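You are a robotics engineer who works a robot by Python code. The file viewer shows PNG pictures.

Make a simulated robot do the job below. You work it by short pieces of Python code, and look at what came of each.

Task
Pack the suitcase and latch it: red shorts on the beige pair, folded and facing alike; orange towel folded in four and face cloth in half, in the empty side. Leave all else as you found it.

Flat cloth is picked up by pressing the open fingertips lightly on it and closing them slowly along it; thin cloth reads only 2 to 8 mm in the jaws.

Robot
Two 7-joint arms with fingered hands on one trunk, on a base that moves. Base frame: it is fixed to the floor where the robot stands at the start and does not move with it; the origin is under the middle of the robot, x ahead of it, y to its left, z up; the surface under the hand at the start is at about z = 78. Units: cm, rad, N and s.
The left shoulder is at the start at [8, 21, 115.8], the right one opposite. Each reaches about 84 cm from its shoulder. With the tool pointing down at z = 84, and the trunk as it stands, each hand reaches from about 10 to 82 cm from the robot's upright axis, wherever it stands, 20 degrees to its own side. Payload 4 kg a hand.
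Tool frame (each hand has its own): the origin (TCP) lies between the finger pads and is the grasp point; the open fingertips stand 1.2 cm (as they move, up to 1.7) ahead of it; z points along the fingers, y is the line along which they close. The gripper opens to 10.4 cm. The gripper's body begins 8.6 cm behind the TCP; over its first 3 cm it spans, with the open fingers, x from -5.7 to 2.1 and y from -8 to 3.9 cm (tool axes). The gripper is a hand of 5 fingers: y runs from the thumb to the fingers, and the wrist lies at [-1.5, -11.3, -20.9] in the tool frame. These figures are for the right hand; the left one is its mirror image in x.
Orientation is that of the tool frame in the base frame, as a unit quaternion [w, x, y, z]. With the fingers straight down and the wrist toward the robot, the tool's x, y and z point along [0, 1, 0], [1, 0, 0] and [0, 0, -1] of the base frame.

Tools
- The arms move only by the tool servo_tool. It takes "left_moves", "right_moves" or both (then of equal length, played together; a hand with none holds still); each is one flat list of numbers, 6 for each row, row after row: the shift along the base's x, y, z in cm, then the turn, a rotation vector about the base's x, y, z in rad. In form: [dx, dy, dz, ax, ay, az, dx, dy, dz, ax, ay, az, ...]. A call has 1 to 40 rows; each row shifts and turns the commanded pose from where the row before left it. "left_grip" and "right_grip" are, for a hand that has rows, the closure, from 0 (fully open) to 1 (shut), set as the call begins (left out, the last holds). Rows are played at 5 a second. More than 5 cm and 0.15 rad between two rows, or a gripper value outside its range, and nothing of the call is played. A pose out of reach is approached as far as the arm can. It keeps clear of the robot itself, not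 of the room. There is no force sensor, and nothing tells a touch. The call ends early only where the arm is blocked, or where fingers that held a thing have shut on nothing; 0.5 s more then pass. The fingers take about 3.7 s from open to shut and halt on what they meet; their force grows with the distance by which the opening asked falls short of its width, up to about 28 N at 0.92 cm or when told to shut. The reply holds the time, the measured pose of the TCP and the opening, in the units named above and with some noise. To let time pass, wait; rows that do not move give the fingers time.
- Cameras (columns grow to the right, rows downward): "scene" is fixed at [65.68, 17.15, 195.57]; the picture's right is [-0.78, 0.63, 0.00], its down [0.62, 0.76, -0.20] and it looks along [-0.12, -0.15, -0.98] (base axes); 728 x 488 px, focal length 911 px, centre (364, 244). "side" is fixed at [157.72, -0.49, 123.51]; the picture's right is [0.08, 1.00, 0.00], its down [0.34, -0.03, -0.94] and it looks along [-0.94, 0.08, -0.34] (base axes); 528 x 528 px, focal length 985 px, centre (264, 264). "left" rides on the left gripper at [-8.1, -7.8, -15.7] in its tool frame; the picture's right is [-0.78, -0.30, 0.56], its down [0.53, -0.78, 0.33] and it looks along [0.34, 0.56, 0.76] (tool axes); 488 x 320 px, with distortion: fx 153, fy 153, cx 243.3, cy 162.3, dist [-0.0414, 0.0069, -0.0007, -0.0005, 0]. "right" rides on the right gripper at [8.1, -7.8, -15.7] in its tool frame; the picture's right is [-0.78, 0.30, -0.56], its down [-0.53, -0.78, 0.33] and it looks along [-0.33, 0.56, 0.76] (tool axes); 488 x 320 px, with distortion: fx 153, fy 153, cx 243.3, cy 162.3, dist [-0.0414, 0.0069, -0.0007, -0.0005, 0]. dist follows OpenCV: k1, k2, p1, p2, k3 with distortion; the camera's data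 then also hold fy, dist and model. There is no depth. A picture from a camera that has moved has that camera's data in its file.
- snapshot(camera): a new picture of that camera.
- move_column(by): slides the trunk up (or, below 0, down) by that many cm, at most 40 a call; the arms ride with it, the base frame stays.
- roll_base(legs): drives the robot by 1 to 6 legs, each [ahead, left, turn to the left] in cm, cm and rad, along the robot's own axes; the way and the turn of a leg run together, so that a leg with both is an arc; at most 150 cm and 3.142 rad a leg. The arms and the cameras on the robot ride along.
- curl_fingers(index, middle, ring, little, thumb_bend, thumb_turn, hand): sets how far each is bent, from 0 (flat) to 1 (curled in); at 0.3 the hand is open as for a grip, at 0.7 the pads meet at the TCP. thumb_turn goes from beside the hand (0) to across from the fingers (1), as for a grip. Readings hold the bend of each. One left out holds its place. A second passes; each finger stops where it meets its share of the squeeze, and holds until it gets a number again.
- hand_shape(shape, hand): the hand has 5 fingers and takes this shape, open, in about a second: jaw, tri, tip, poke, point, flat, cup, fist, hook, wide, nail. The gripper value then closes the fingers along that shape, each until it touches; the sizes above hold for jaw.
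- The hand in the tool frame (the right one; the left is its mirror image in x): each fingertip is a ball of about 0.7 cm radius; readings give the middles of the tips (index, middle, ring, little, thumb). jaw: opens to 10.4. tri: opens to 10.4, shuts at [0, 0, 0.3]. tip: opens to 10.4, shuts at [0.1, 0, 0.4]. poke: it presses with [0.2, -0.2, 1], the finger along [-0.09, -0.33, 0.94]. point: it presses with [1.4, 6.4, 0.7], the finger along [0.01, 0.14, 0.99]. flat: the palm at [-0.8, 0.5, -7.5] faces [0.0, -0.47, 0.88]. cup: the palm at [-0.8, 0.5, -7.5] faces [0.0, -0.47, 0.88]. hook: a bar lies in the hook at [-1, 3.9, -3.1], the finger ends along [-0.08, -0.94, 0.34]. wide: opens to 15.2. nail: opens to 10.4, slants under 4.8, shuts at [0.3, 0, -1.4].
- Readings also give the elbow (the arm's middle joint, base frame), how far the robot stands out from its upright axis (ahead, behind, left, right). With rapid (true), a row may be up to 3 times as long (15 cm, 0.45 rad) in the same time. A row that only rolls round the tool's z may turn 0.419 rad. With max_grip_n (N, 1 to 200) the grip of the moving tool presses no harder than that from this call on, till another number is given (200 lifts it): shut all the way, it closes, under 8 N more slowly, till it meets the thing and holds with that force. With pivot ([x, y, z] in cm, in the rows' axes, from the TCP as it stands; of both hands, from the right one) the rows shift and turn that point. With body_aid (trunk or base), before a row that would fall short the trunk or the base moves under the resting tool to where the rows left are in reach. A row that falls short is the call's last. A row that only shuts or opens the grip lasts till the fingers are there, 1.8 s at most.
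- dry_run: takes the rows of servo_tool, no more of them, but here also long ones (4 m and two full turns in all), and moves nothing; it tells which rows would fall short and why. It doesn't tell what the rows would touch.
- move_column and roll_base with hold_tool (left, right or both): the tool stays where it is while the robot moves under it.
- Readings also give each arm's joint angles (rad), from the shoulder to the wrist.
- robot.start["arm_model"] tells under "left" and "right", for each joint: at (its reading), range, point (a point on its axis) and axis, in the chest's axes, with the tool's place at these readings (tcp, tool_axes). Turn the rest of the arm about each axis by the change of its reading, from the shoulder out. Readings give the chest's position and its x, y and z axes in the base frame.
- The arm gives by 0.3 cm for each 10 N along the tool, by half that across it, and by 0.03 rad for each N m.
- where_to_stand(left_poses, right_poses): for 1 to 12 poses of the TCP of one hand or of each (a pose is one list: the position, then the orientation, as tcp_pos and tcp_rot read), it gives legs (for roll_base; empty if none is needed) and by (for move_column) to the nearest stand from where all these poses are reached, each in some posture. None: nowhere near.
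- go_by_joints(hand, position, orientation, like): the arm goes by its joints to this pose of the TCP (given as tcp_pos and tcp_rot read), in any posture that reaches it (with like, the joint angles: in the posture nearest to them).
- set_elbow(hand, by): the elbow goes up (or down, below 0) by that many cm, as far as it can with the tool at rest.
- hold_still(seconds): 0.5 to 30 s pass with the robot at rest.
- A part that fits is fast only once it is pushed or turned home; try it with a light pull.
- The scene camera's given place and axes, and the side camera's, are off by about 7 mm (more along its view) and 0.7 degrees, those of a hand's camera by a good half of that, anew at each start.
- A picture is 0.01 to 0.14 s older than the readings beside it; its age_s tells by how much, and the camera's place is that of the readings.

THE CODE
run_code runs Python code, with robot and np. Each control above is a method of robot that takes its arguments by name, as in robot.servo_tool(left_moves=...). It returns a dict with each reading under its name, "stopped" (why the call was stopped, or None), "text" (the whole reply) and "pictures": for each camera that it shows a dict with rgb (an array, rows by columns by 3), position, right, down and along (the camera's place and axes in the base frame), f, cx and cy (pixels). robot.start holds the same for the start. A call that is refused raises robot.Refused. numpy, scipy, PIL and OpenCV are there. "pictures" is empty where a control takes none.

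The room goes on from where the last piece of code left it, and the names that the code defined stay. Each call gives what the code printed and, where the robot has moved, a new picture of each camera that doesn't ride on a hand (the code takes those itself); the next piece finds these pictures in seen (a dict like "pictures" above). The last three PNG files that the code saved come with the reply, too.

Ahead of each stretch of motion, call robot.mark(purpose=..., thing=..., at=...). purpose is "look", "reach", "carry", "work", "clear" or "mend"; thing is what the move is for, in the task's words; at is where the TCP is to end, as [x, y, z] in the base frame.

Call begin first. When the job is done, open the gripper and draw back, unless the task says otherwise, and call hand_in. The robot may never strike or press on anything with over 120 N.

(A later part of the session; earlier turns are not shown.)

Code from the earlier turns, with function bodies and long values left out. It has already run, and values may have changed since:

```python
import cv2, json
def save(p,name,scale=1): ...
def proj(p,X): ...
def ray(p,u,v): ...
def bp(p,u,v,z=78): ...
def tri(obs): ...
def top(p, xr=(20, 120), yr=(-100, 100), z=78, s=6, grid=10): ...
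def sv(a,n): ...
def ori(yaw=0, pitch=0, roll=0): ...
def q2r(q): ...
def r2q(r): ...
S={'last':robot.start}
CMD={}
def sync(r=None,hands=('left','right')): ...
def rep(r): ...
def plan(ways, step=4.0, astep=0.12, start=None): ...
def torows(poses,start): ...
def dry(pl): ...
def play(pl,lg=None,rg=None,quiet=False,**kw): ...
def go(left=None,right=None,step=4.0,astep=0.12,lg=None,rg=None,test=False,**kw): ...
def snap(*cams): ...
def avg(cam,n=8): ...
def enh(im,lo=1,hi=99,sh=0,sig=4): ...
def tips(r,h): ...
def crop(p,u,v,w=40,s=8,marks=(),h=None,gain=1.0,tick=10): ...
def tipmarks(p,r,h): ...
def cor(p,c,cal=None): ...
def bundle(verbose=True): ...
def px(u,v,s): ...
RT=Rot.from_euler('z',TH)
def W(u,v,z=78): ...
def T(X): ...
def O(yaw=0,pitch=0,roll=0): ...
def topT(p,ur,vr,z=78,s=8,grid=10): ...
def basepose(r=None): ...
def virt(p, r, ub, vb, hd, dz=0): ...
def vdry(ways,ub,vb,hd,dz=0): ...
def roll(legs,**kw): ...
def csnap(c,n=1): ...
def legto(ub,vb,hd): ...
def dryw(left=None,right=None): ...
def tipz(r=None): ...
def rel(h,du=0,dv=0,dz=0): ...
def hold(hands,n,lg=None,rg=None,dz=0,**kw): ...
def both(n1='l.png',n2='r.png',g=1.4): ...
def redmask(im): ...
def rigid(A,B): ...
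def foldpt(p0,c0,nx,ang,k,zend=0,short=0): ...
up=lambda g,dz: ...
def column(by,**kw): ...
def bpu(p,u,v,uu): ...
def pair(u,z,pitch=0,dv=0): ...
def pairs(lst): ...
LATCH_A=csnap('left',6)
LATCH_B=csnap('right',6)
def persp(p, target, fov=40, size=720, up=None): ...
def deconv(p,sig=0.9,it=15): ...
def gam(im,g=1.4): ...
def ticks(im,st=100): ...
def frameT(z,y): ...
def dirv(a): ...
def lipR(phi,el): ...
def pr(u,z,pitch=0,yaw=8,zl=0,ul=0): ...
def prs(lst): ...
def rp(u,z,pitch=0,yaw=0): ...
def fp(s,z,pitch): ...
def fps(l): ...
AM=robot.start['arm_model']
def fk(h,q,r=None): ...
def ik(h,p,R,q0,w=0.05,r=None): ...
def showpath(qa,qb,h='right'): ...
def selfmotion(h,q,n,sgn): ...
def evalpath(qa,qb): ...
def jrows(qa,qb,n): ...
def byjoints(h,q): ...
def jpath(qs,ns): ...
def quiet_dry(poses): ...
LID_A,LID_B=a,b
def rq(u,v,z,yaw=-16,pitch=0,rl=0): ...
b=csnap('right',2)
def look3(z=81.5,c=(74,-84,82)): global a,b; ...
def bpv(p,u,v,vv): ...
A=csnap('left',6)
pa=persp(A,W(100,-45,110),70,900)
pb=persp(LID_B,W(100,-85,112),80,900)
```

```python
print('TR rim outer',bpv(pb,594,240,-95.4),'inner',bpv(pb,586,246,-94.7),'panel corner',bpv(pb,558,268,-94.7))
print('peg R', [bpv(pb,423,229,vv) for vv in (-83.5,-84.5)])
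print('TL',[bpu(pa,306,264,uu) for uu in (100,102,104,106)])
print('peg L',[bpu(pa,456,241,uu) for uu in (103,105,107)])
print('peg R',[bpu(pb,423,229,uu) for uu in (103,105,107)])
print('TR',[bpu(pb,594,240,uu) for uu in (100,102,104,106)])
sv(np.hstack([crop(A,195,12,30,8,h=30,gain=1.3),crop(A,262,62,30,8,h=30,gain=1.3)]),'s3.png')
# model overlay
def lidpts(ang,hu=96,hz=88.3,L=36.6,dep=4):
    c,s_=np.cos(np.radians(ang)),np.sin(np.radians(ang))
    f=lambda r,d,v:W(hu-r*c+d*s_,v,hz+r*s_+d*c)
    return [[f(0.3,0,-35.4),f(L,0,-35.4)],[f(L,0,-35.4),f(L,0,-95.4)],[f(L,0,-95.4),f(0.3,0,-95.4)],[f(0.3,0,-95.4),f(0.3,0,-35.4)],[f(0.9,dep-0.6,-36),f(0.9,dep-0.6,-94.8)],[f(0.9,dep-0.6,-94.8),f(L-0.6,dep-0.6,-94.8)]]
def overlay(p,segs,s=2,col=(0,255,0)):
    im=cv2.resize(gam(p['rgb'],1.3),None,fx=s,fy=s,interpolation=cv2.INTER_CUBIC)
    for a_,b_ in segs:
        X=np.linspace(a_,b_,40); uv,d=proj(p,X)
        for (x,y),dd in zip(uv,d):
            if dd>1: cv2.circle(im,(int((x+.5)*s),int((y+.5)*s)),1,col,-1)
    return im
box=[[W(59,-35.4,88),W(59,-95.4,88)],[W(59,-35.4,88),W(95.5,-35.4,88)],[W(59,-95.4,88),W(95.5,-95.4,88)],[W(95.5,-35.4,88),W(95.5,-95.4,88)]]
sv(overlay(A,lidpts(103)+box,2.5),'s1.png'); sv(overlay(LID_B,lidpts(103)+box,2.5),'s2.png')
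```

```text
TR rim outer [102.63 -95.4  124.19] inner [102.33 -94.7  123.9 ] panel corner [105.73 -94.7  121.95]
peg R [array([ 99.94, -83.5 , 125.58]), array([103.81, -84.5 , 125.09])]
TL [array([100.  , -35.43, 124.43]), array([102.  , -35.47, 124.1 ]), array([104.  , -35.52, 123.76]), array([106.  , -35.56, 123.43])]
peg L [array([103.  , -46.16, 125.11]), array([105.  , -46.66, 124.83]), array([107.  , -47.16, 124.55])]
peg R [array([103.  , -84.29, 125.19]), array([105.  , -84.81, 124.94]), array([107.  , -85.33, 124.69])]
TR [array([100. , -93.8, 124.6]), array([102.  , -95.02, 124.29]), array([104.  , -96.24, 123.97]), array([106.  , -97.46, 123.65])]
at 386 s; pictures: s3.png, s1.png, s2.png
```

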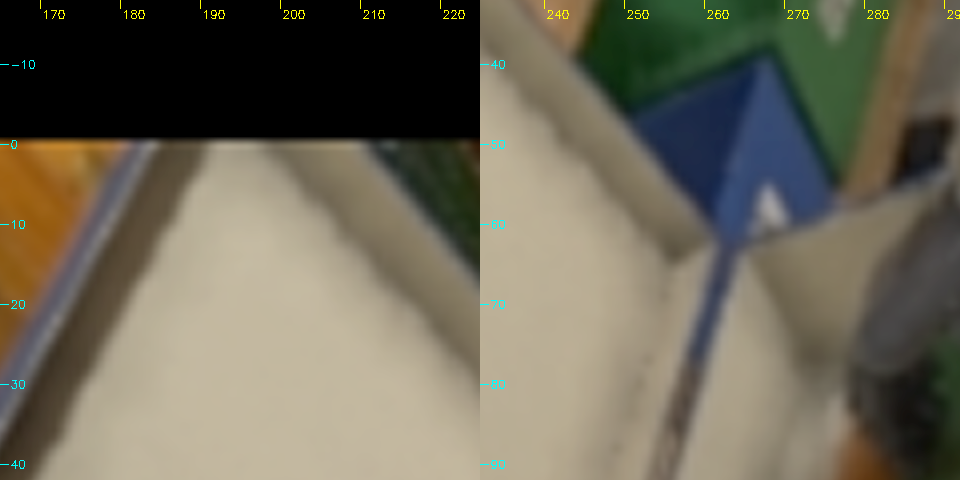

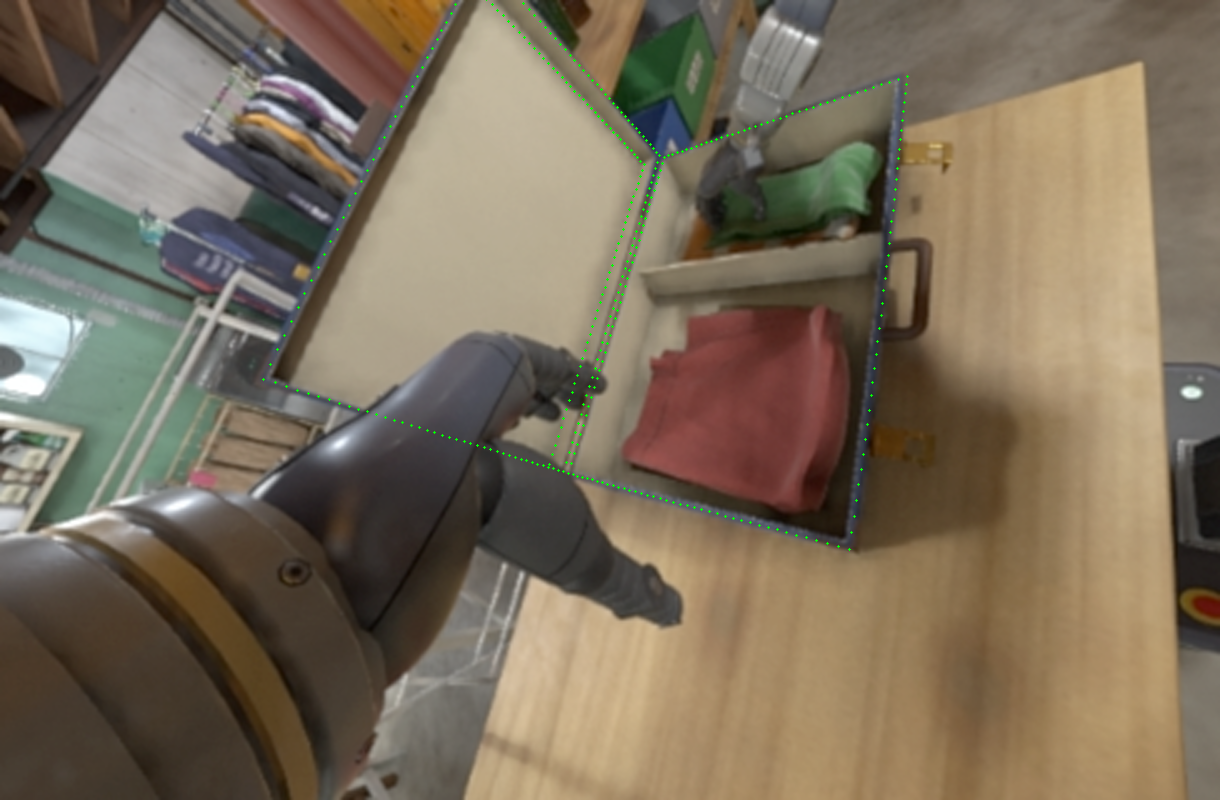

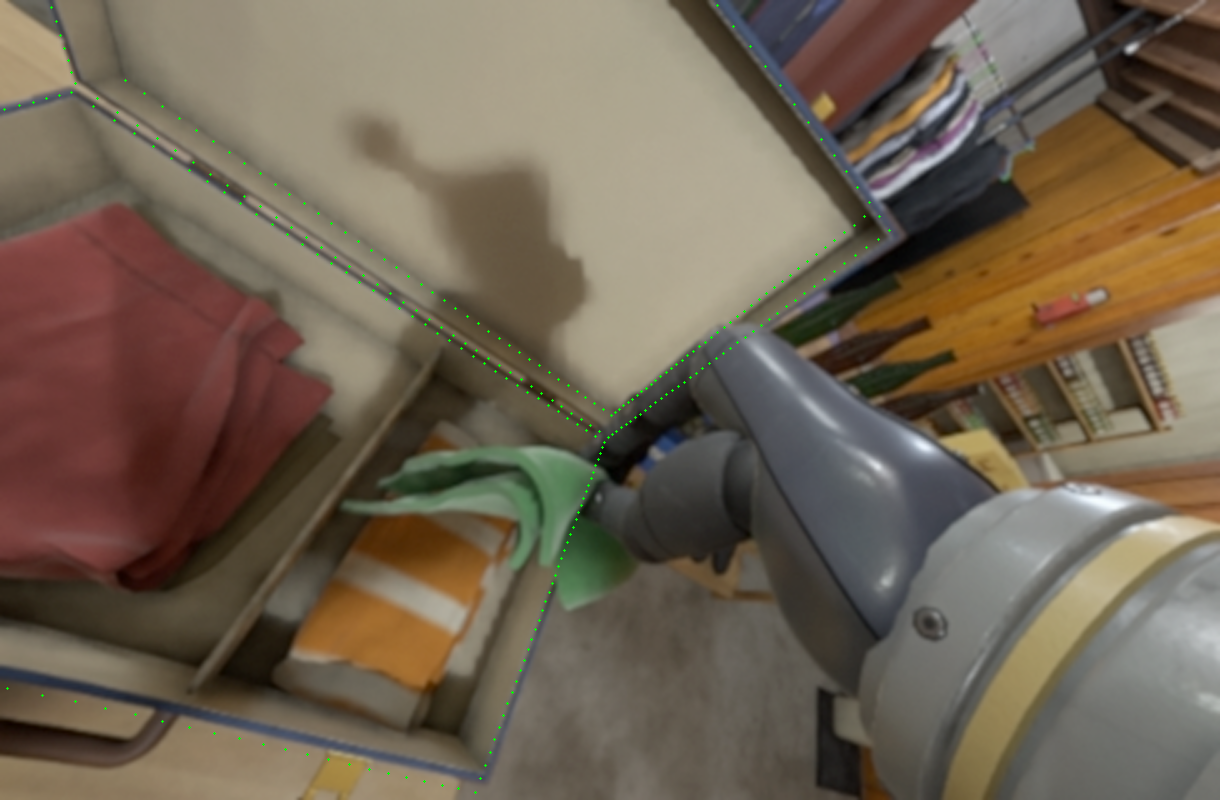

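```python
B=csnap('right',6)
box=[[W(59.4,-35.4,88),W(59.4,-95.4,88)],[W(59.4,-35.4,88),W(95.5,-35.4,88)],[W(59.4,-95.4,88),W(95.5,-95.4,88)],[W(95.5,-35.4,88),W(95.5,-95.4,88)]]
L_=lidpts(100.5,96,88.3,36.5,4.2)
sv(overlay(B,L_+box,2.5),'s1.png')
q1=persp(B,W(96,-86,88),50,700); q2=persp(LID_B,W(96,-86,88),30,700)
sv(np.hstack([gam(q1['rgb'],1.4),gam(q2['rgb'],1.4)]),'s2.png')
print(T(B['position']))
print([ (k,T(globals()[k]['position'])) for k in ('LATCH_A','LATCH_B')])
l1=persp(LATCH_A,W(56,-46.7,85),30,700); l2=persp(LATCH_B,W(56,-46.7,85),30,700)
sv(np.hstack([gam(l1['rgb'],1.4),gam(l2['rgb'],1.4)]),'s3.png')
```

```text
[ 73.79 -75.27  97.32]
[('LATCH_A', array([ 54.86, -47.03,  97.94])), ('LATCH_B', array([ 55.15, -55.67,  97.22]))]
at 388 s; pictures: s1.png, s2.png, s3.png
```

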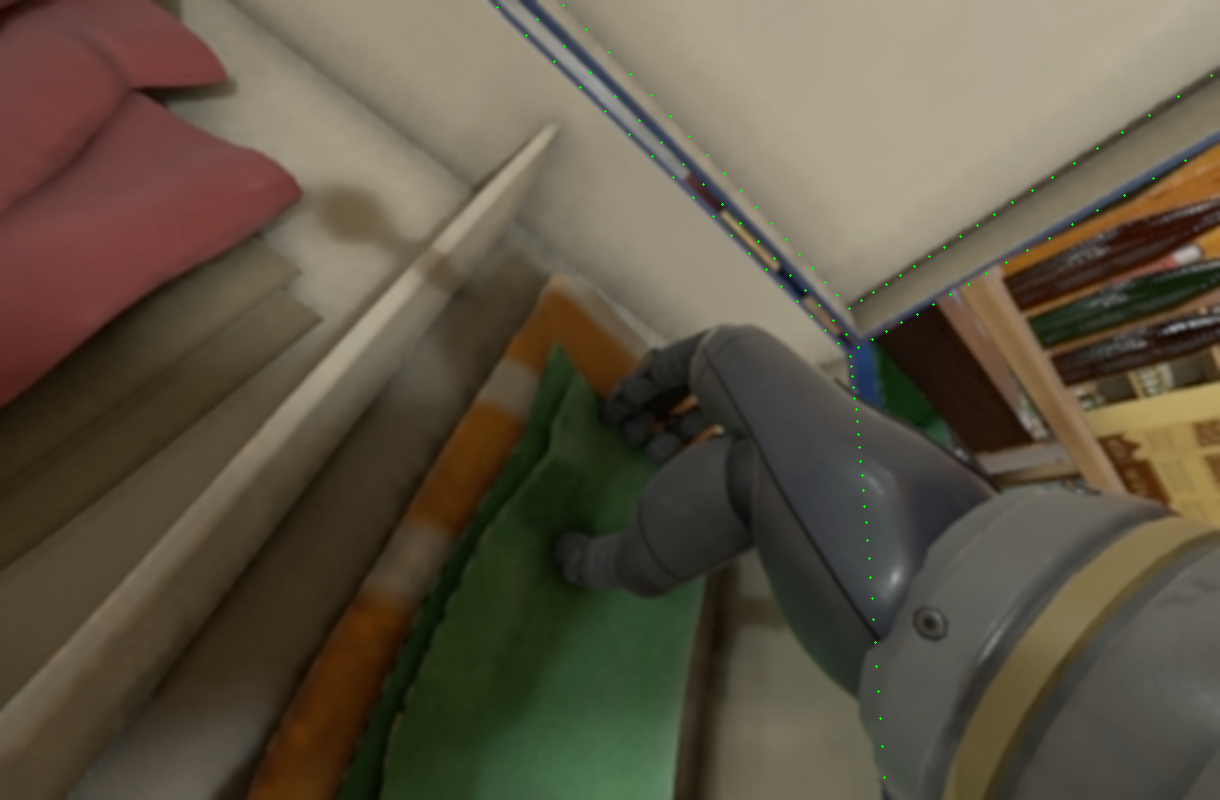

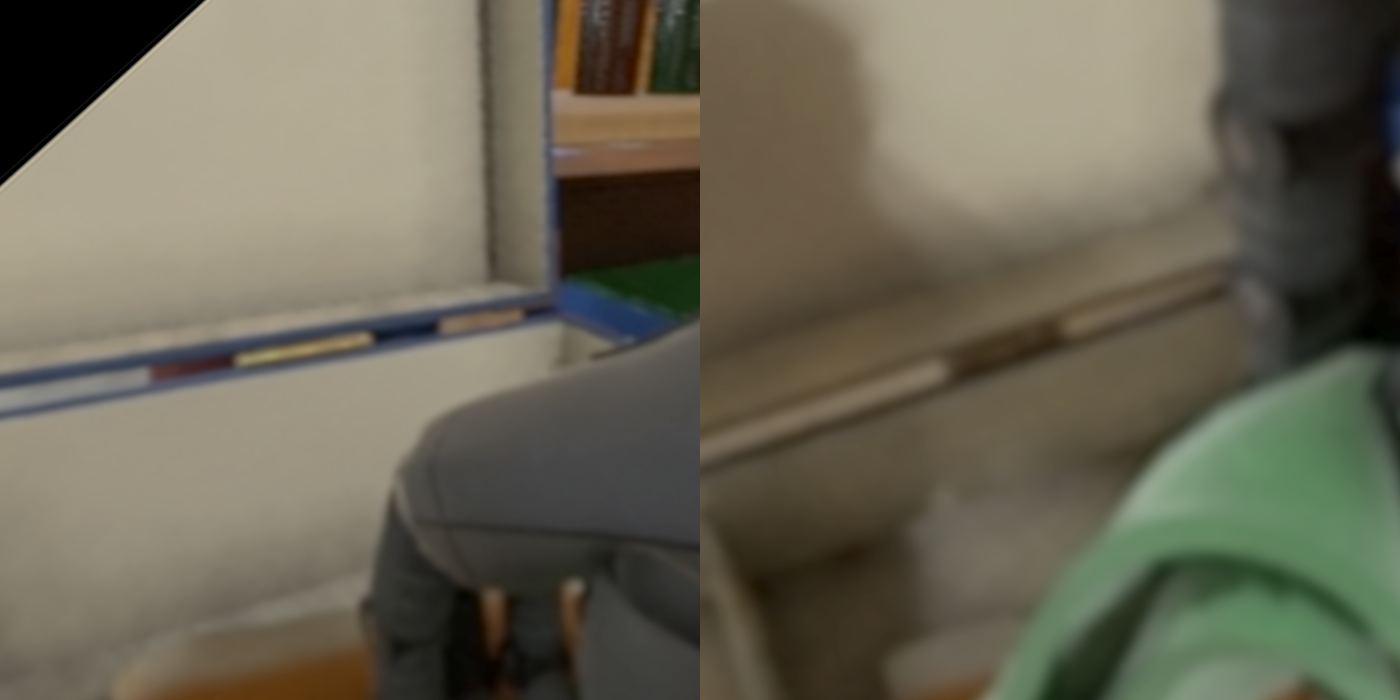

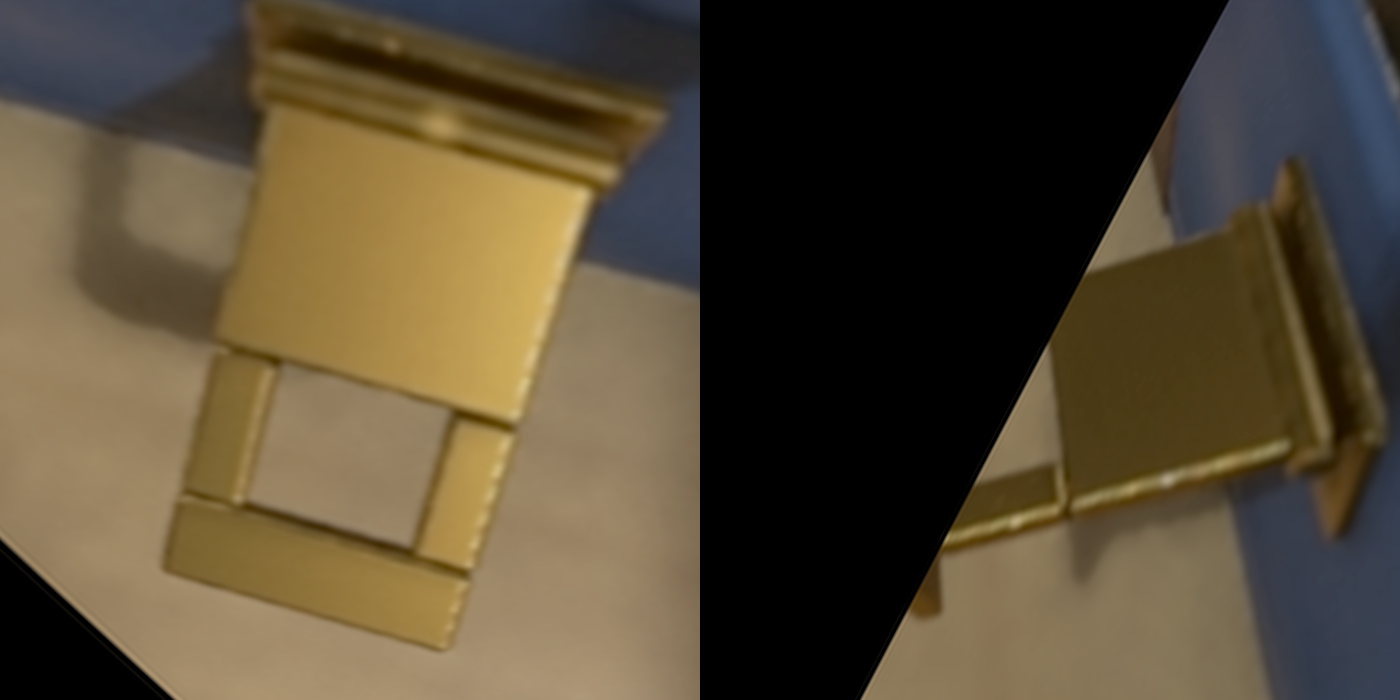

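```python
for nm,obs in dict(h1=[(q1,237,360),(q2,245,372)],h2=[(q1,373,338),(q2,362,325)],
   lh=[(l1,596,193),(l2,590,447)],lstep=[(l1,520,425),(l2,368,510)],bR=[(l1,668,108),(l2,683,440)],bL=[(l1,250,0),(l2,590,158)],hl=[(l1,272,105),(l2,530,228)],pinR=[(l1,615,180),(l2,628,455)]).items():
    X,e=tri(obs); print(nm,T(X),e)
for zz in (84.5,85):
  print(zz,[T(bp(l1,*uv,zz)) for uv in [(272,105),(596,193),(218,345),(520,425),(182,495),(470,575),(165,570),(450,650),(280,363),(452,410)]])
sv(np.hstack([gam(persp(A,W(56,-84.5,85),12,600)['rgb'],1.4),gam(persp(A,W(56,-46.7,85),14,600)['rgb'],1.4)]),'s3.png')
```

```text
h1 [ 96.43 -81.99  88.16] [array([-0.9,  0. ]), array([ 0.8, -0. ])]
h2 [ 96.72 -87.02  88.08] [array([-6.3, -0.6]), array([5.9, 0.9])]
lh [ 58.24 -48.58  85.48] [array([  4.6, -13.6]), array([-12.9,   2.5])]
lstep [ 55.9  -48.58  84.54] [array([  3.2, -11. ]), array([-10.5,   1.2])]
bR [ 59.03 -48.94  86.06] [array([  4.7, -13.1]), array([-12.4,   2.9])]
bL [ 58.94 -44.89  86.  ] [array([  3.2, -11.8]), array([-9.2,  2.5])]
hl [ 58.22 -45.27  85.26] [array([  3.3, -11.5]), array([-9.5,  2.1])]
pinR [ 58.51 -48.73  85.49] [array([  8.4, -23.1]), array([-22.3,   4.1])]
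84.5 [array([ 58.3 , -45.17,  84.5 ]), array([ 58.34, -48.7 ,  84.5 ]), array([ 55.71, -45.37,  84.5 ]), array([ 55.79, -48.58,  84.5 ]), array([ 54.13, -45.46,  84.5 ]), array([ 54.19, -48.51,  84.5 ]), array([ 53.35, -45.51,  84.5 ]), array([ 53.41, -48.51,  84.5 ]), array([ 55.71, -46.03,  84.5 ]), array([ 55.75, -47.87,  84.5 ])]
85 [array([ 58.16, -45.24,  85.  ]), array([ 58.22, -48.63,  85.  ]), array([ 55.68, -45.42,  85.  ]), array([ 55.76, -48.53,  85.  ]), array([ 54.16, -45.51,  85.  ]), array([ 54.2 , -48.45,  85.  ]), array([ 53.42, -45.57,  85.  ]), array([ 53.45, -48.46,  85.  ]), array([ 55.68, -46.07,  85.  ]), array([ 55.71, -47.84,  85.  ])]
at 388 s; pictures: s3.png
```

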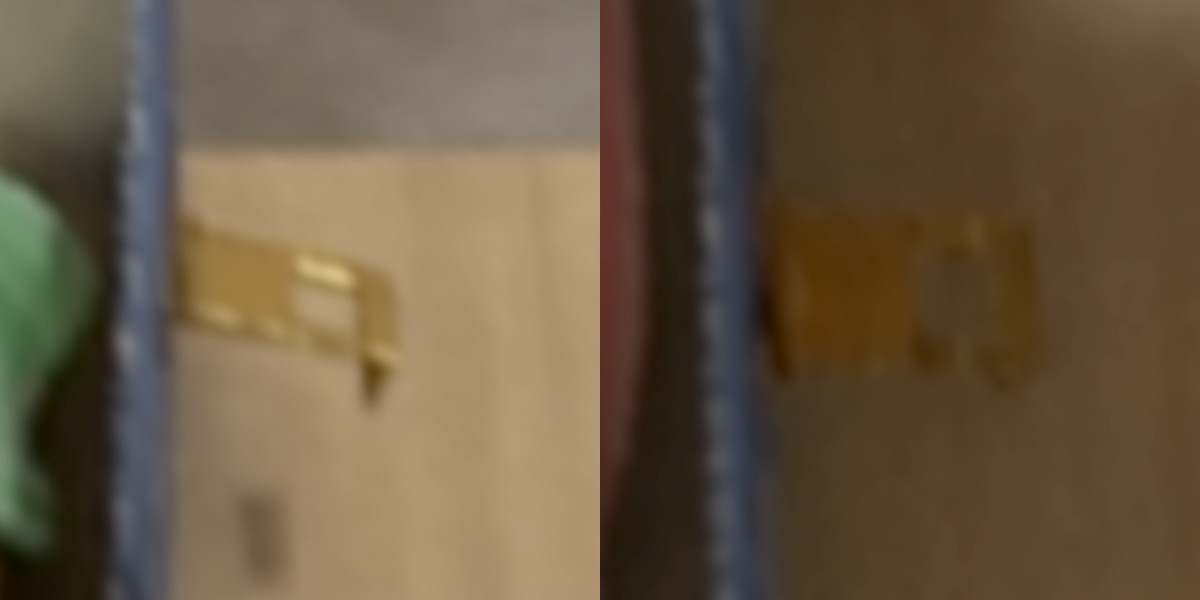

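```python
HU,HZ,LR=96.3,88.1,36.9
def lidpose(a,pitch,v,yc=-3.3,zc=-2.2,yaw=0):
    C=np.array([HU-LR*np.cos(np.radians(a)),HZ+LR*np.sin(np.radians(a))]); p=np.radians(pitch)
    y=np.array([np.cos(p),np.sin(p)]); z=np.array([np.sin(p),-np.cos(p)])
    t=C-yc*y-zc*z
    return (W(t[0],v,t[1]),O(yaw,pitch))
for h in ('left','right'):
    _,_,pts=fk(h,S['last'][h+'_joint angles']); print(h,[T(x).tolist() for x in pts]); print(np.round(AM[h]['range'],2).tolist())
vl=-57
for p0 in (10,20,30):
    arc=[lidpose(a_,np.interp(a_,[4,30,60,100],[60,48,34,p0]),vl,np.interp(a_,[80,100],[-3.3,-1.8]),np.interp(a_,[60,100],[-2.2,-3.6])) for a_ in [100,90,75,60,45,30,15,4]]
    pre=[(W(85,-50,131),O(-15,p0)),lidpose(100,p0,vl,-1.8,4)]
    print(p0,[T(x[0]).tolist() for x in pre+arc]); dryw(left=pre+arc)
```

```text
left [[30.13, -39.4, 142.94], [30.13, -39.4, 135.94], [34.52, -35.18, 129.32], [43.24, -25.61, 112.66], [48.0, -26.34, 121.2], [60.93, -25.79, 136.96], [63.69, -29.01, 131.39]]
[[-1.87, 1.87], [-1.15, 2.16], [-2.57, 2.57], [0.03, 2.57], [-2.86, 2.86], [-2.01, 2.01], [-3.0, 3.0]]
right [[30.25, -81.4, 142.94], [30.25, -81.4, 135.94], [36.75, -85.91, 131.67], [51.39, -98.12, 122.62], [56.66, -92.47, 116.57], [69.68, -84.26, 103.2], [73.92, -84.31, 97.63]]
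[[-1.87, 1.87], [-1.15, 2.16], [-2.57, 2.57], [0.03, 2.57], [-2.86, 2.86], [-2.01, 2.01], [-3.0, 3.0]]
10 [[85.0, -50.0, 131.0], [103.79, -57.0, 128.69], [105.11, -57.0, 121.21], [99.65, -57.0, 122.58], [90.89, -57.0, 122.67], [81.82, -57.0, 120.08], [74.14, -57.0, 114.7], [68.19, -57.0, 107.53], [64.35, -57.0, 99.09], [63.05, -57.0, 92.43]]
left hand would fall short: row 2, 3 (row 2: joint 4 at its end (1 is at the shoulder); short by 2.0 cm and 0.017 rad; another posture of the arm reaches the last pose; with body_aid the robot looks for a place from which the rows are in reach)
20 [[85.0, -50.0, 131.0], [103.03, -57.0, 128.81], [105.63, -57.0, 121.67], [99.93, -57.0, 123.04], [90.95, -57.0, 122.94], [81.82, -57.0, 120.08], [74.14, -57.0, 114.7], [68.19, -57.0, 107.53], [64.35, -57.0, 99.09], [63.05, -57.0, 92.43]]
every row is in reach
30 [[85.0, -50.0, 131.0], [102.27, -57.0, 128.8], [106.07, -57.0, 122.22], [100.16, -57.0, 123.53], [91.0, -57.0, 123.22], [81.82, -57.0, 120.08], [74.14, -57.0, 114.7], [68.19, -57.0, 107.53], [64.35, -57.0, 99.09], [63.05, -57.0, 92.43]]
every row is in reach
at 391 s; pictures: scene, side
```

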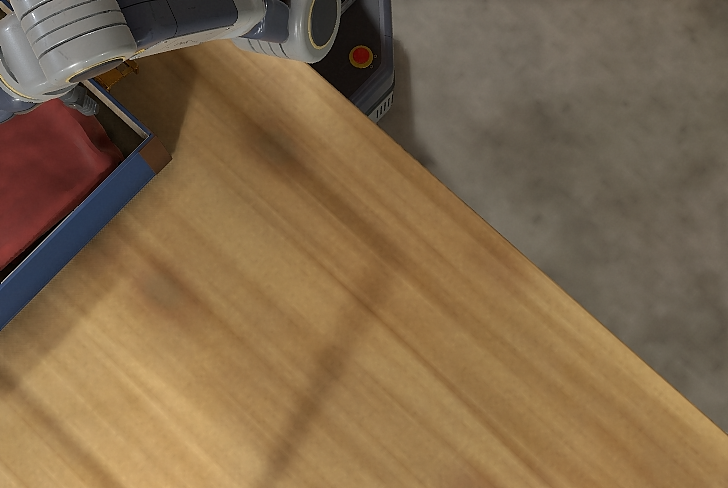

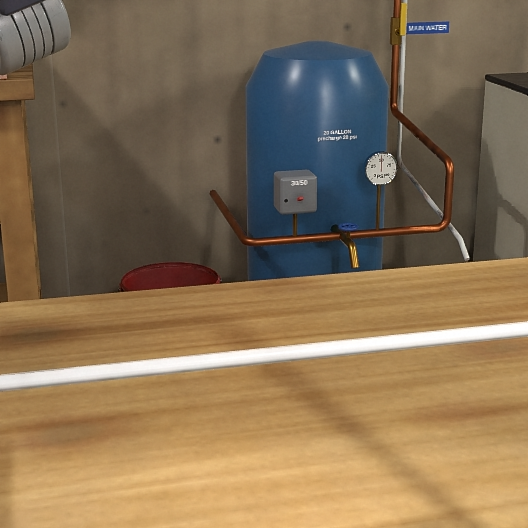

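```python
robot.mark(purpose='clear',thing='face cloth',at=[float(x) for x in W(69,-84,94)])
r=go(right=[rq(81.2,-83,84.5,-1),rq(78,-83.3,90,-1,3),rq(69,-84,94,0,12)],step=[1.2,3,3.5])
look3(81.7,(70,-84,83))
sv(gam(persp(b,W(73,-84,82),65,900)['rgb'],1.5),'s2.png')
```

```text
t 393.0 stopped None base [30.61, -56.37, 0.152] chest z 136.03
  left [72.01, -25.2, 115.95] err [ 0.07  0.23 -0.09] [-0.001  0.002  0.   ] gap 9.61 elb [46.5, -19.1, 112.7] q [ 0.76  0.74 -0.45  1.82  1.02 -1.96 -0.58]
  right [80.65, -72.94, 93.98] err [ 0.12  0.08 -0.02] [0.    0.001 0.001] gap 7.13 elb [53.0, -101.4, 124.1] q [ 1.25  1.12 -2.25  1.83 -0.1  -0.78  1.52]
at 394 s; pictures: scene, side, s1.png, s3.png, s2.png
```

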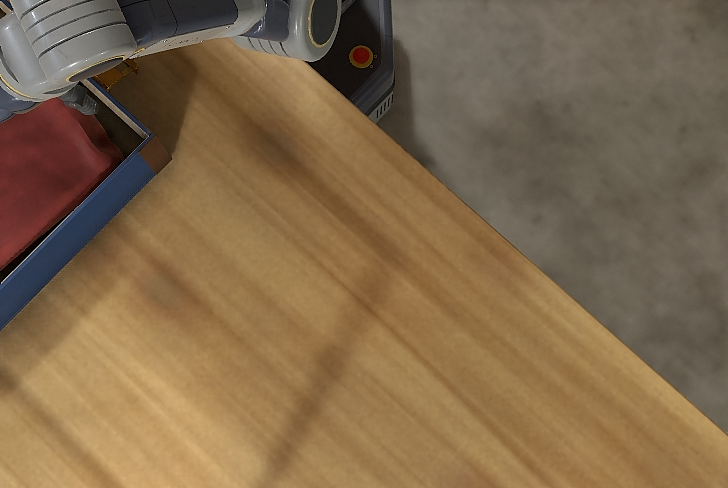

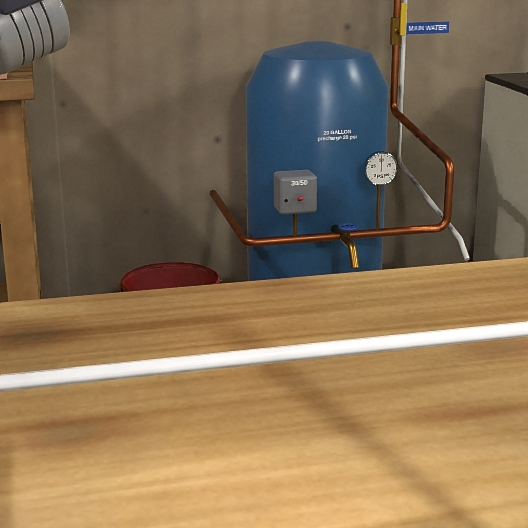

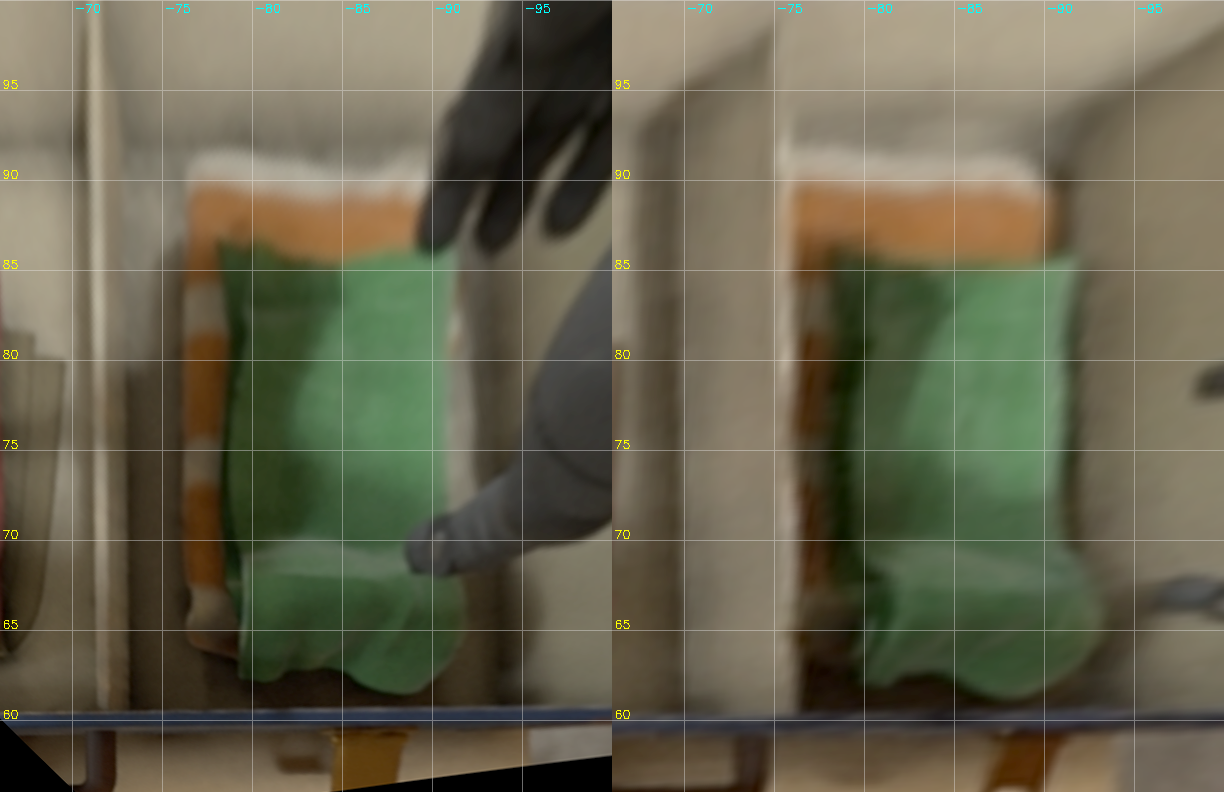

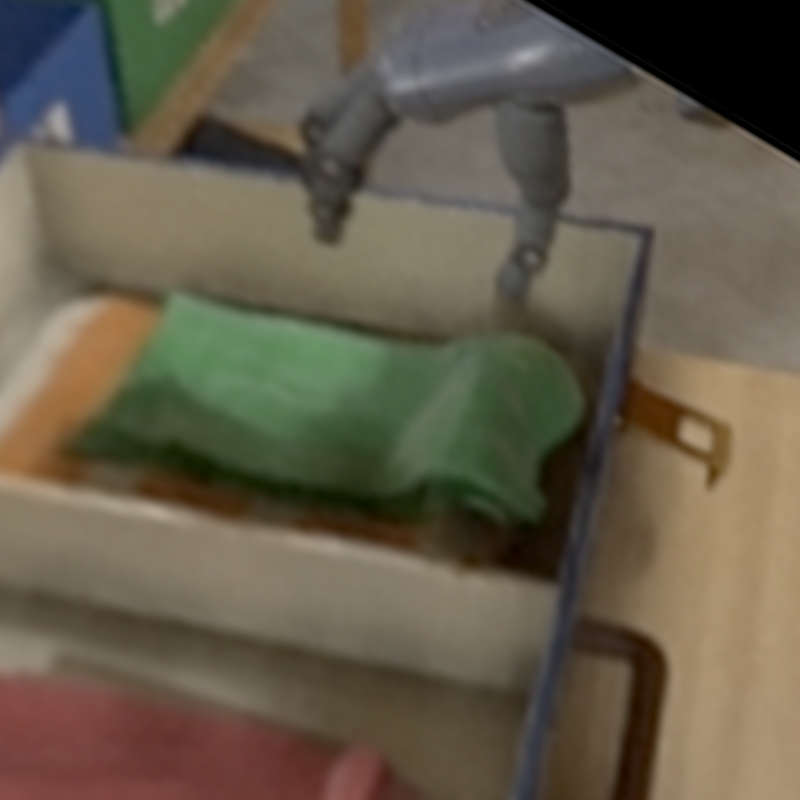

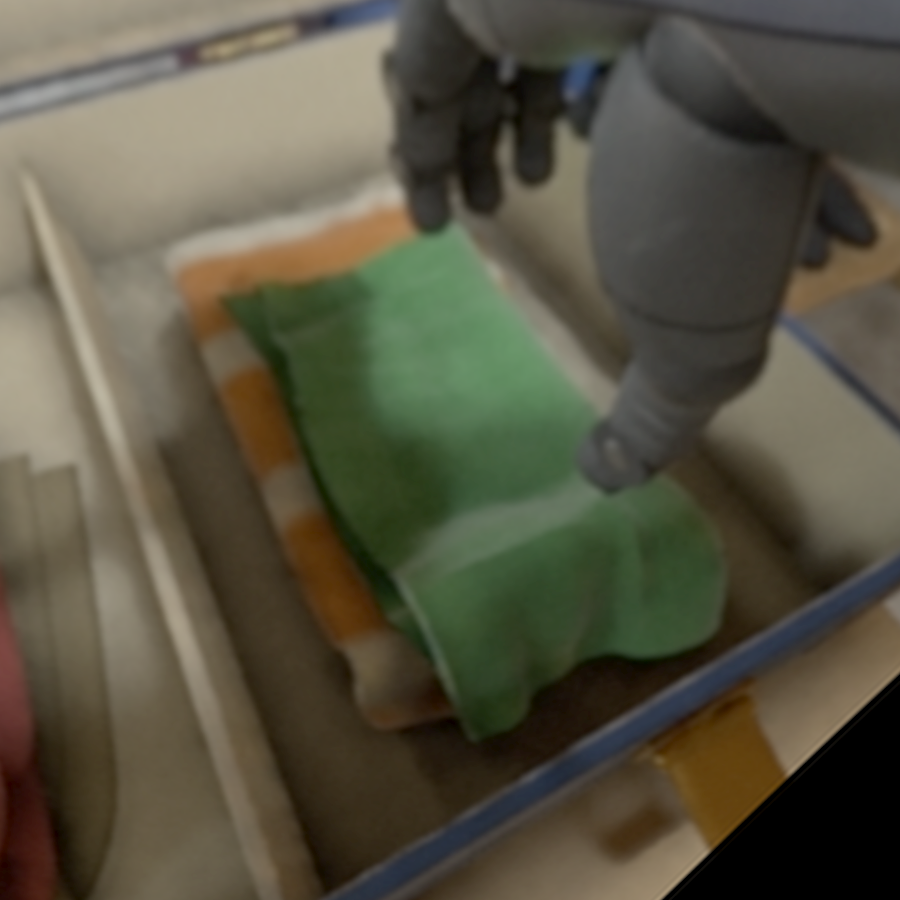

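```python
def thumbpose(ub,zb,pitch,v,ty=-6.0,tz=0.2,yaw=0):
    R=O(yaw,pitch); return (W(ub,v,zb)-R.apply([0,ty,tz]),R)
VR,VL=-84.4,-47.0
def latchway(v): return [thumbpose(54.6,81.3,68,v),thumbpose(54.6,84,66,v),thumbpose(55.2,86.4,58,v),thumbpose(56.2,87.5,44,v),thumbpose(57.2,87.6,30,v)]
wr=[rq(58,VR,98,0,30),rq(50,VR,93,0,55),thumbpose(49.5,82.5,68,VR)]
wl=[(W(75,-42,124),O(-35,6)),(W(83,-48,130),O(-20,12)),(W(92,-54,131),O(-6,18))]
print(dryw(right=wr+latchway(VR)))
arc=[lidpose(a_,np.interp(a_,[4,30,60,100],[60,48,34,20]),vl,np.interp(a_,[80,100],[-3.3,-1.8]),np.interp(a_,[60,100],[-2.2,-3.6])) for a_ in [100,90,75,60,45,30,15,4]]
print(dryw(left=wl+[lidpose(100,20,vl,-1.8,4)]+arc+[thumbpose(49.5,82.5,68,VL)]+latchway(VL)))
print(dryw(left=wl,right=wr))
```

```text
right hand would fall short: row 1, 2, 3, 4, 5, 6, 7, 8 (row 1: joint 1, 3 at its end (1 is at the shoulder); short by 3.7 cm and 0.105 rad; another posture of the arm reaches the last pose; with body_aid the robot looks for a place from which the rows are in reach)
False
every row is in reach
True
right hand would fall short: row 1, 2, 3 (row 1: joint 1, 3 at its end (1 is at the shoulder); short by 3.7 cm and 0.105 rad; another posture of the arm reaches the last pose; with body_aid the robot looks for a place from which the rows are in reach)
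False
at 396 s; pictures: scene, side
```

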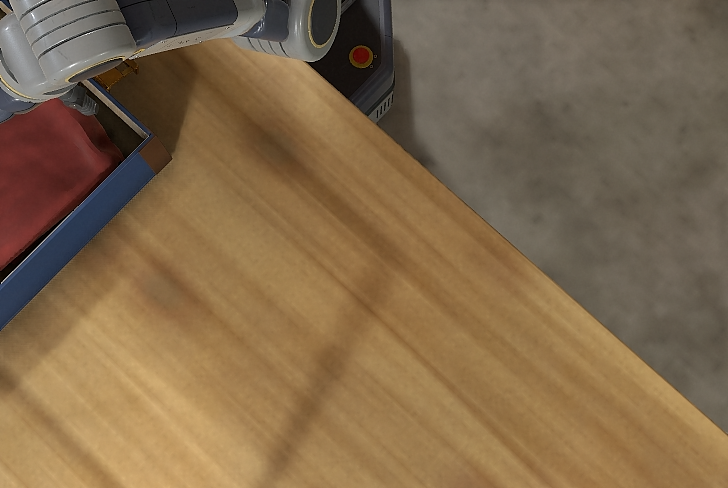

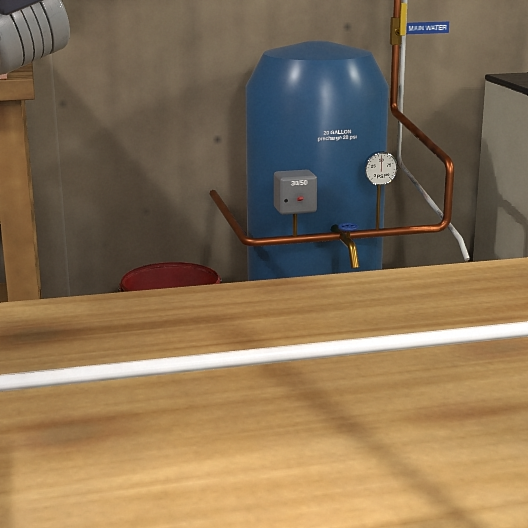

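```python
robot.mark(purpose='reach',thing='right latch',at=[float(x) for x in wr[-1][0]])
r=robot.set_elbow(hand='right',by=-17); S['last']=r; rep(r); print(T(r['right_elbow']),T(r['right_tcp_pos']))
print(dryw(right=wr+latchway(VR)))
print(dryw(left=wl,right=wr))
```

```text
t 397.5 stopped None base [30.61, -56.37, 0.152] chest z 135.9
  left [71.95, -25.15, 115.97] err [ 0.01  0.28 -0.07] [-0.003  0.001 -0.   ] gap 9.61 elb [46.5, -19.0, 112.7] q [ 0.76  0.75 -0.45  1.82  1.02 -1.96 -0.58]
  right [80.66, -72.93, 94.02] err [0.13 0.09 0.02] [0.    0.001 0.001] gap 7.13 elb [38.8, -90.6, 109.7] q [ 1.8   0.48 -2.05  1.83  0.1  -0.78  0.44]
[ 25.15 -95.3  109.7 ] [ 69.14 -83.93  94.02]
right hand would fall short: row 1, 2, 3, 4, 5, 6, 7, 8 (row 1: joint 1, 3 at its end (1 is at the shoulder); short by 3.7 cm and 0.105 rad; another posture of the arm reaches the last pose; with body_aid the robot looks for a place from which the rows are in reach)
False
right hand would fall short: row 1, 2, 3 (row 1: joint 1, 3 at its end (1 is at the shoulder); short by 3.7 cm and 0.105 rad; another posture of the arm reaches the last pose; with body_aid the robot looks for a place from which the rows are in reach)
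False
at 398 s; pictures: scene, side
```

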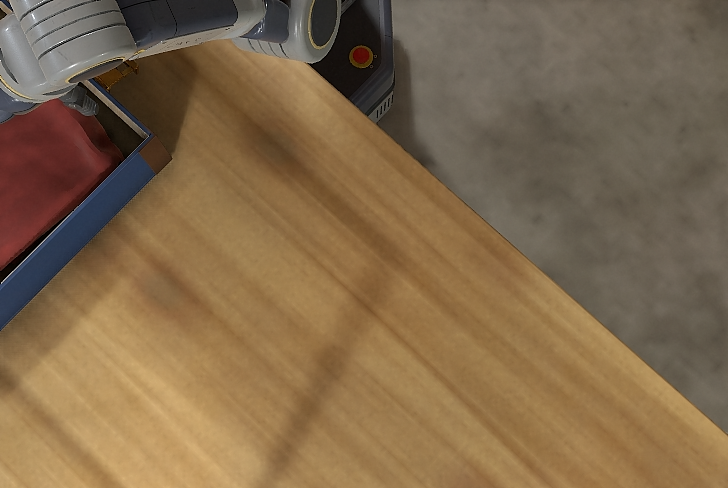

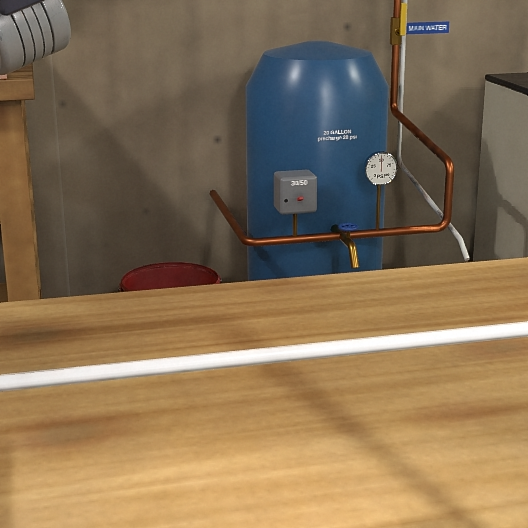

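```python
def vok(h,poses,ub,vb,hd,dz=0):
    w=[virt(p,r_,ub,vb,hd,dz) for p,r_ in poses]
    r=robot.dry_run(**{h+'_moves':torows(w,CMD[h])}); t=r['text'].split('\n')[0]
    return 'every row is in reach' in t, t[:100]
RW=[rq(50,VR,93,0,55),thumbpose(49.5,82.5,68,VR)]+latchway(VR)+[rq(62,-78,98,0,30),rq(67,-76,93.5,0,20)]
LW=[wl[-1],lidpose(100,20,vl,-1.8,4)]+arc+[rq(67,-57,93.5,0,30),rq(52,-50,95,0,55),thumbpose(49.5,82.5,68,VL)]+latchway(VL)
for st in [(18,-58,-15),(16,-55,-20),(15,-52,-25),(14,-55,-30),(17,-50,-15),(12,-50,-35)]:
    print(st,vok('right',RW,*st),vok('left',LW,*st))
```

```text
(18, -58, -15) (False, 'right hand would fall short: row 1, 2, 3, 4, 5 (row 1: joint 1, 3 at its end (1 is at the shoulder);') (True, 'every row is in reach')
(16, -55, -20) (False, 'right hand would fall short: row 1, 2 (row 1: joint 1, 3 at its end (1 is at the shoulder); short by') (True, 'every row is in reach')
(15, -52, -25) (False, 'right hand would fall short: row 3 (row 3: joint 3, 7 at its end (1 is at the shoulder); short by 1.') (True, 'every row is in reach')
(14, -55, -30) (False, 'right hand would fall short: row 3 (row 3: joint 7 at its end (1 is at the shoulder); short by 0.6 c') (True, 'every row is in reach')
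(17, -50, -15) (False, 'right hand would fall short: row 1, 2, 3 (row 1: joint 1, 3 at its end (1 is at the shoulder); short') (False, 'left hand would fall short: row 3 (row 3: joint 4 at its end (1 is at the shoulder); short by 7.6 cm')
(12, -50, -35) (True, 'every row is in reach') (True, 'every row is in reach')
at 401 s; pictures: scene, side
```

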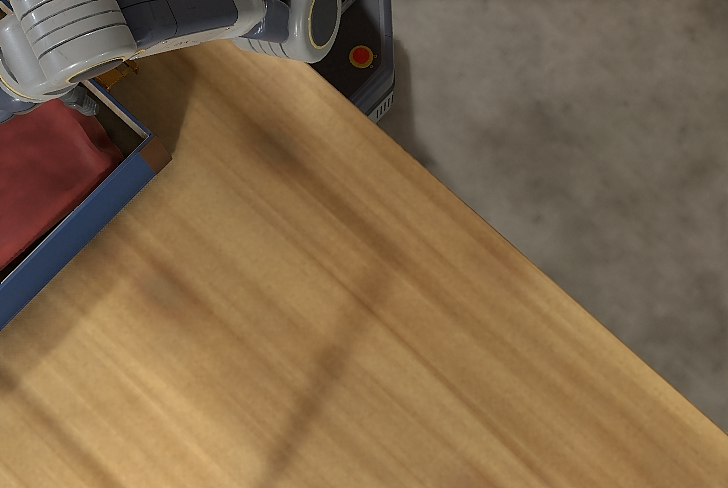

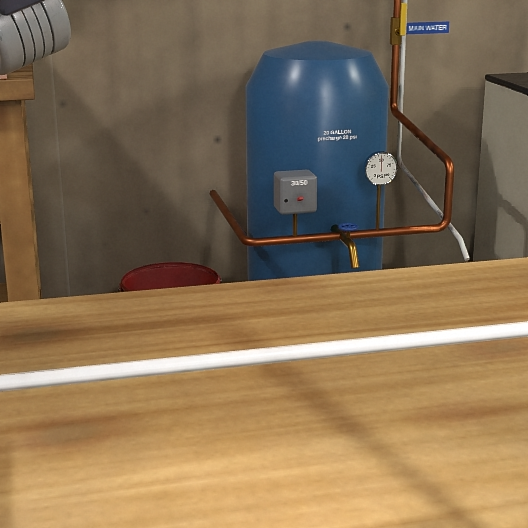

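```python
q0=np.array(S['last']['right_joint angles']); print(q0)
tg=rq(52,VR,101,0,42)
sols=[]
rng=np.random.default_rng(0)
lo,hi=np.array(AM['right']['range']).T
for k in range(40):
    q,e=ik('right',*tg,np.r_[rng.uniform(-1.5,1),rng.uniform(-1,-0.3),rng.uniform(-1,1.5),1.9,rng.uniform(-1,1),-0.6,rng.uniform(-1,1)],w=0.02)
    if e<0.1 and q[1]<0:
        tr=np.array([T(fk('right',q0+(q-q0)*t)[0]) for t in np.linspace(0,1,15)])
        sols.append((np.abs(q-q0).max(),q,tr))
sols.sort(key=lambda x:x[0])
for d,q,tr in sols[:3]+sols[len(sols)//2:len(sols)//2+1]:
    print(np.round(q,2),T(fk('right',q)[2][3])); print(np.round(tr[::2],0).tolist())
```

```text
[ 1.803  0.48  -2.046  1.827  0.098 -0.784  0.436]
[-0.39 -1.11  0.17  2.06  0.67  0.45 -0.4 ] [  4.4  -91.64 124.36]
[[69.0, -84.0, 94.0], [76.0, -72.0, 105.0], [76.0, -65.0, 113.0], [74.0, -62.0, 115.0], [69.0, -63.0, 112.0], [63.0, -66.0, 106.0], [56.0, -74.0, 101.0], [52.0, -84.0, 101.0]]
[-0.37 -1.11  0.17  2.06  0.64  0.45 -0.38] [  4.28 -91.26 124.3 ]
[[69.0, -84.0, 94.0], [76.0, -73.0, 105.0], [76.0, -65.0, 113.0], [74.0, -63.0, 115.0], [70.0, -63.0, 112.0], [63.0, -67.0, 106.0], [56.0, -74.0, 101.0], [52.0, -84.0, 101.0]]
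[-0.37 -1.11  0.17  2.06  0.63  0.44 -0.37] [  4.22 -91.06 124.26]
[[69.0, -84.0, 94.0], [76.0, -73.0, 105.0], [76.0, -66.0, 113.0], [74.0, -63.0, 115.0], [70.0, -63.0, 112.0], [63.0, -67.0, 106.0], [56.0, -74.0, 101.0], [52.0, -84.0, 101.0]]
[-0.12 -1.07  0.19  2.06 -0.01  0.37  0.18] [  3.11 -84.26 123.14]
[[69.0, -84.0, 94.0], [76.0, -76.0, 105.0], [78.0, -71.0, 112.0], [76.0, -70.0, 114.0], [72.0, -70.0, 111.0], [66.0, -73.0, 105.0], [58.0, -78.0, 101.0], [52.0, -84.0, 101.0]]
at 401 s; pictures: none, as the robot has not moved
```

```python
def latchway(v,yaw=0): return [thumbpose(54.6,81.3,68,v,yaw=yaw),thumbpose(54.6,84,66,v,yaw=yaw),thumbpose(55.2,86.4,58,v,yaw=yaw),thumbpose(56.2,87.5,44,v,yaw=yaw),thumbpose(57.2,87.6,30,v,yaw=yaw)]
out=[]
for st in [(16,-55,-20),(15,-54,-25),(13,-53,-30),(12,-52,-35)]:
  for dz in (0,-8):
    okL=vok('left',LW,*st,dz)[0]
    res=[]
    for yw in (-15,0,12):
        RW=[rq(50,VR,93,yw,55),thumbpose(49.5,82.5,68,VR,yaw=yw)]+latchway(VR,yw)+[rq(62,-78,98,0,30),rq(67,-76,93.5,0,20)]
        o=vok('right',RW,*st,dz); res.append((yw,o[0],o[1][29:75] if not o[0] else ''))
    print(st,dz,okL,res)
```

```text
(16, -55, -20) 0 True [(-15, False, 'row 1, 2, 3 (row 1: joint 1, 3 at its end (1 i'), (0, False, 'row 1, 2 (row 1: joint 1, 3 at its end (1 is a'), (12, False, 'row 1, 2, 3 (row 1: joint 3, 7 at its end (1 i')]
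(16, -55, -20) -8 False [(-15, False, 'row 1, 2, 3 (row 1: joint 1, 3 at its end (1 i'), (0, False, 'row 1, 2, 3 (row 1: joint 1, 3 at its end (1 i'), (12, True, '')]
(15, -54, -25) 0 True [(-15, False, 'row 1, 2 (row 1: joint 3 at its end (1 is at t'), (0, True, ''), (12, False, 'row 2, 3, 4 (row 2: joint 3, 7 at its end (1 i')]
(15, -54, -25) -8 False [(-15, False, 'row 1, 2 (row 1: joint 3 at its end (1 is at t'), (0, True, ''), (12, True, '')]
(13, -53, -30) 0 True [(-15, True, ''), (0, False, 'row 3 (row 3: joint 7 at its end (1 is at the '), (12, True, '')]
(13, -53, -30) -8 False [(-15, True, ''), (0, True, ''), (12, True, '')]
(12, -52, -35) 0 True [(-15, True, ''), (0, False, 'row 2, 3, 4 (row 2: joint 7 at its end (1 is a'), (12, False, 'row 3 (row 3: joint 4 at its end (1 is at the ')]
(12, -52, -35) -8 False [(-15, True, ''), (0, True, ''), (12, True, '')]
at 405 s; pictures: scene, side
```

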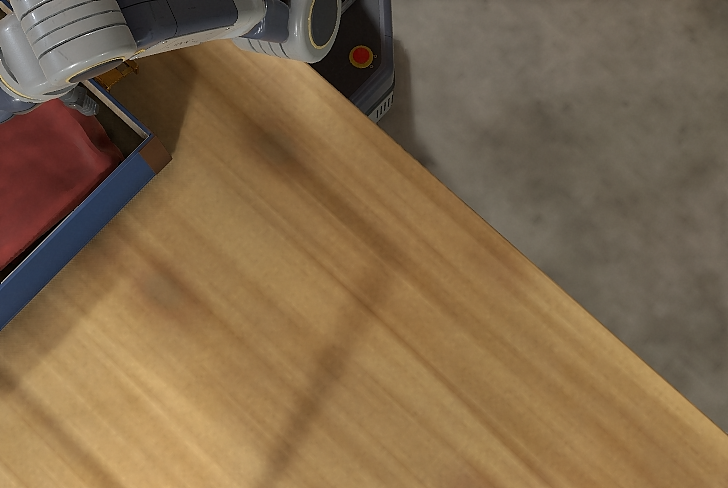

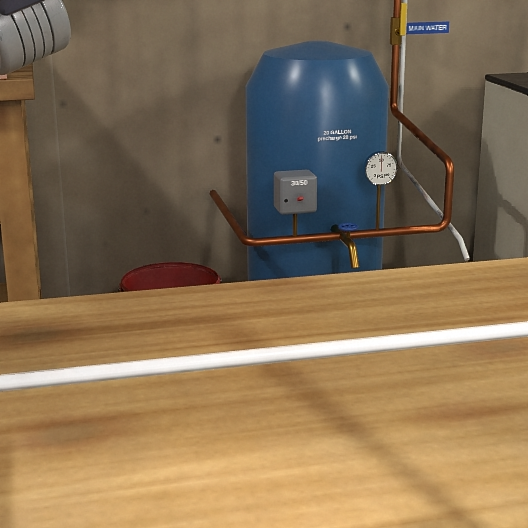

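```python
A0=A
robot.mark(purpose='reach',thing='suitcase lid',at=[float(x) for x in W(64.6,-54.7,116)])
r=roll([legto(13,-53,-30)])
wl=[(W(76,-55,126),O(-45,8)),(W(90,-56,131),O(-15,16))]
for yw in (-15,-8,0):
    wr=[rq(45,-92,93,-22,35),thumbpose(49,83,66,VR,yaw=yw)]
    print(yw,quiet_dry(wr+latchway(VR,yw)+[rq(62,-78,98,0,30),rq(67,-76,93.5,0,20)]))
print(dryw(left=wl+LW[1:]))
a=csnap('left',2);b=csnap('right',2);save(a,'s1.png',2);save(b,'s2.png',2)
```

```text
t 406.9 stopped None base [20.48, -50.82, -0.382] chest z 135.9
  left [71.79, -44.63, 116.02] err [0. 0. 0.] [0. 0. 0.] gap 9.61 elb [53.2, -26.5, 112.7] q [ 0.76  0.75 -0.45  1.81  1.02 -1.96 -0.58]
  right [54.99, -90.19, 94.06] err [0. 0. 0.] [0. 0. 0.] gap 7.13 elb [10.2, -84.2, 109.7] q [ 1.8   0.48 -2.04  1.82  0.1  -0.78  0.44]
  stand [ 12.84 -53.27] -30.3  L [ 64.5  -54.64 116.02]  R [ 41.22 -97.26  94.06]
-15 (True, 'every row is in reach')
-8 (True, 'every row is in reach')
0 (False, 'right hand would fall short: row 3 (row 3: joint 7 at its end (1 is at the shoulder); short by 2.7 cm and 0.01')
every row is in reach
True
at 408 s; pictures: scene, side, s1.png, s2.png
```

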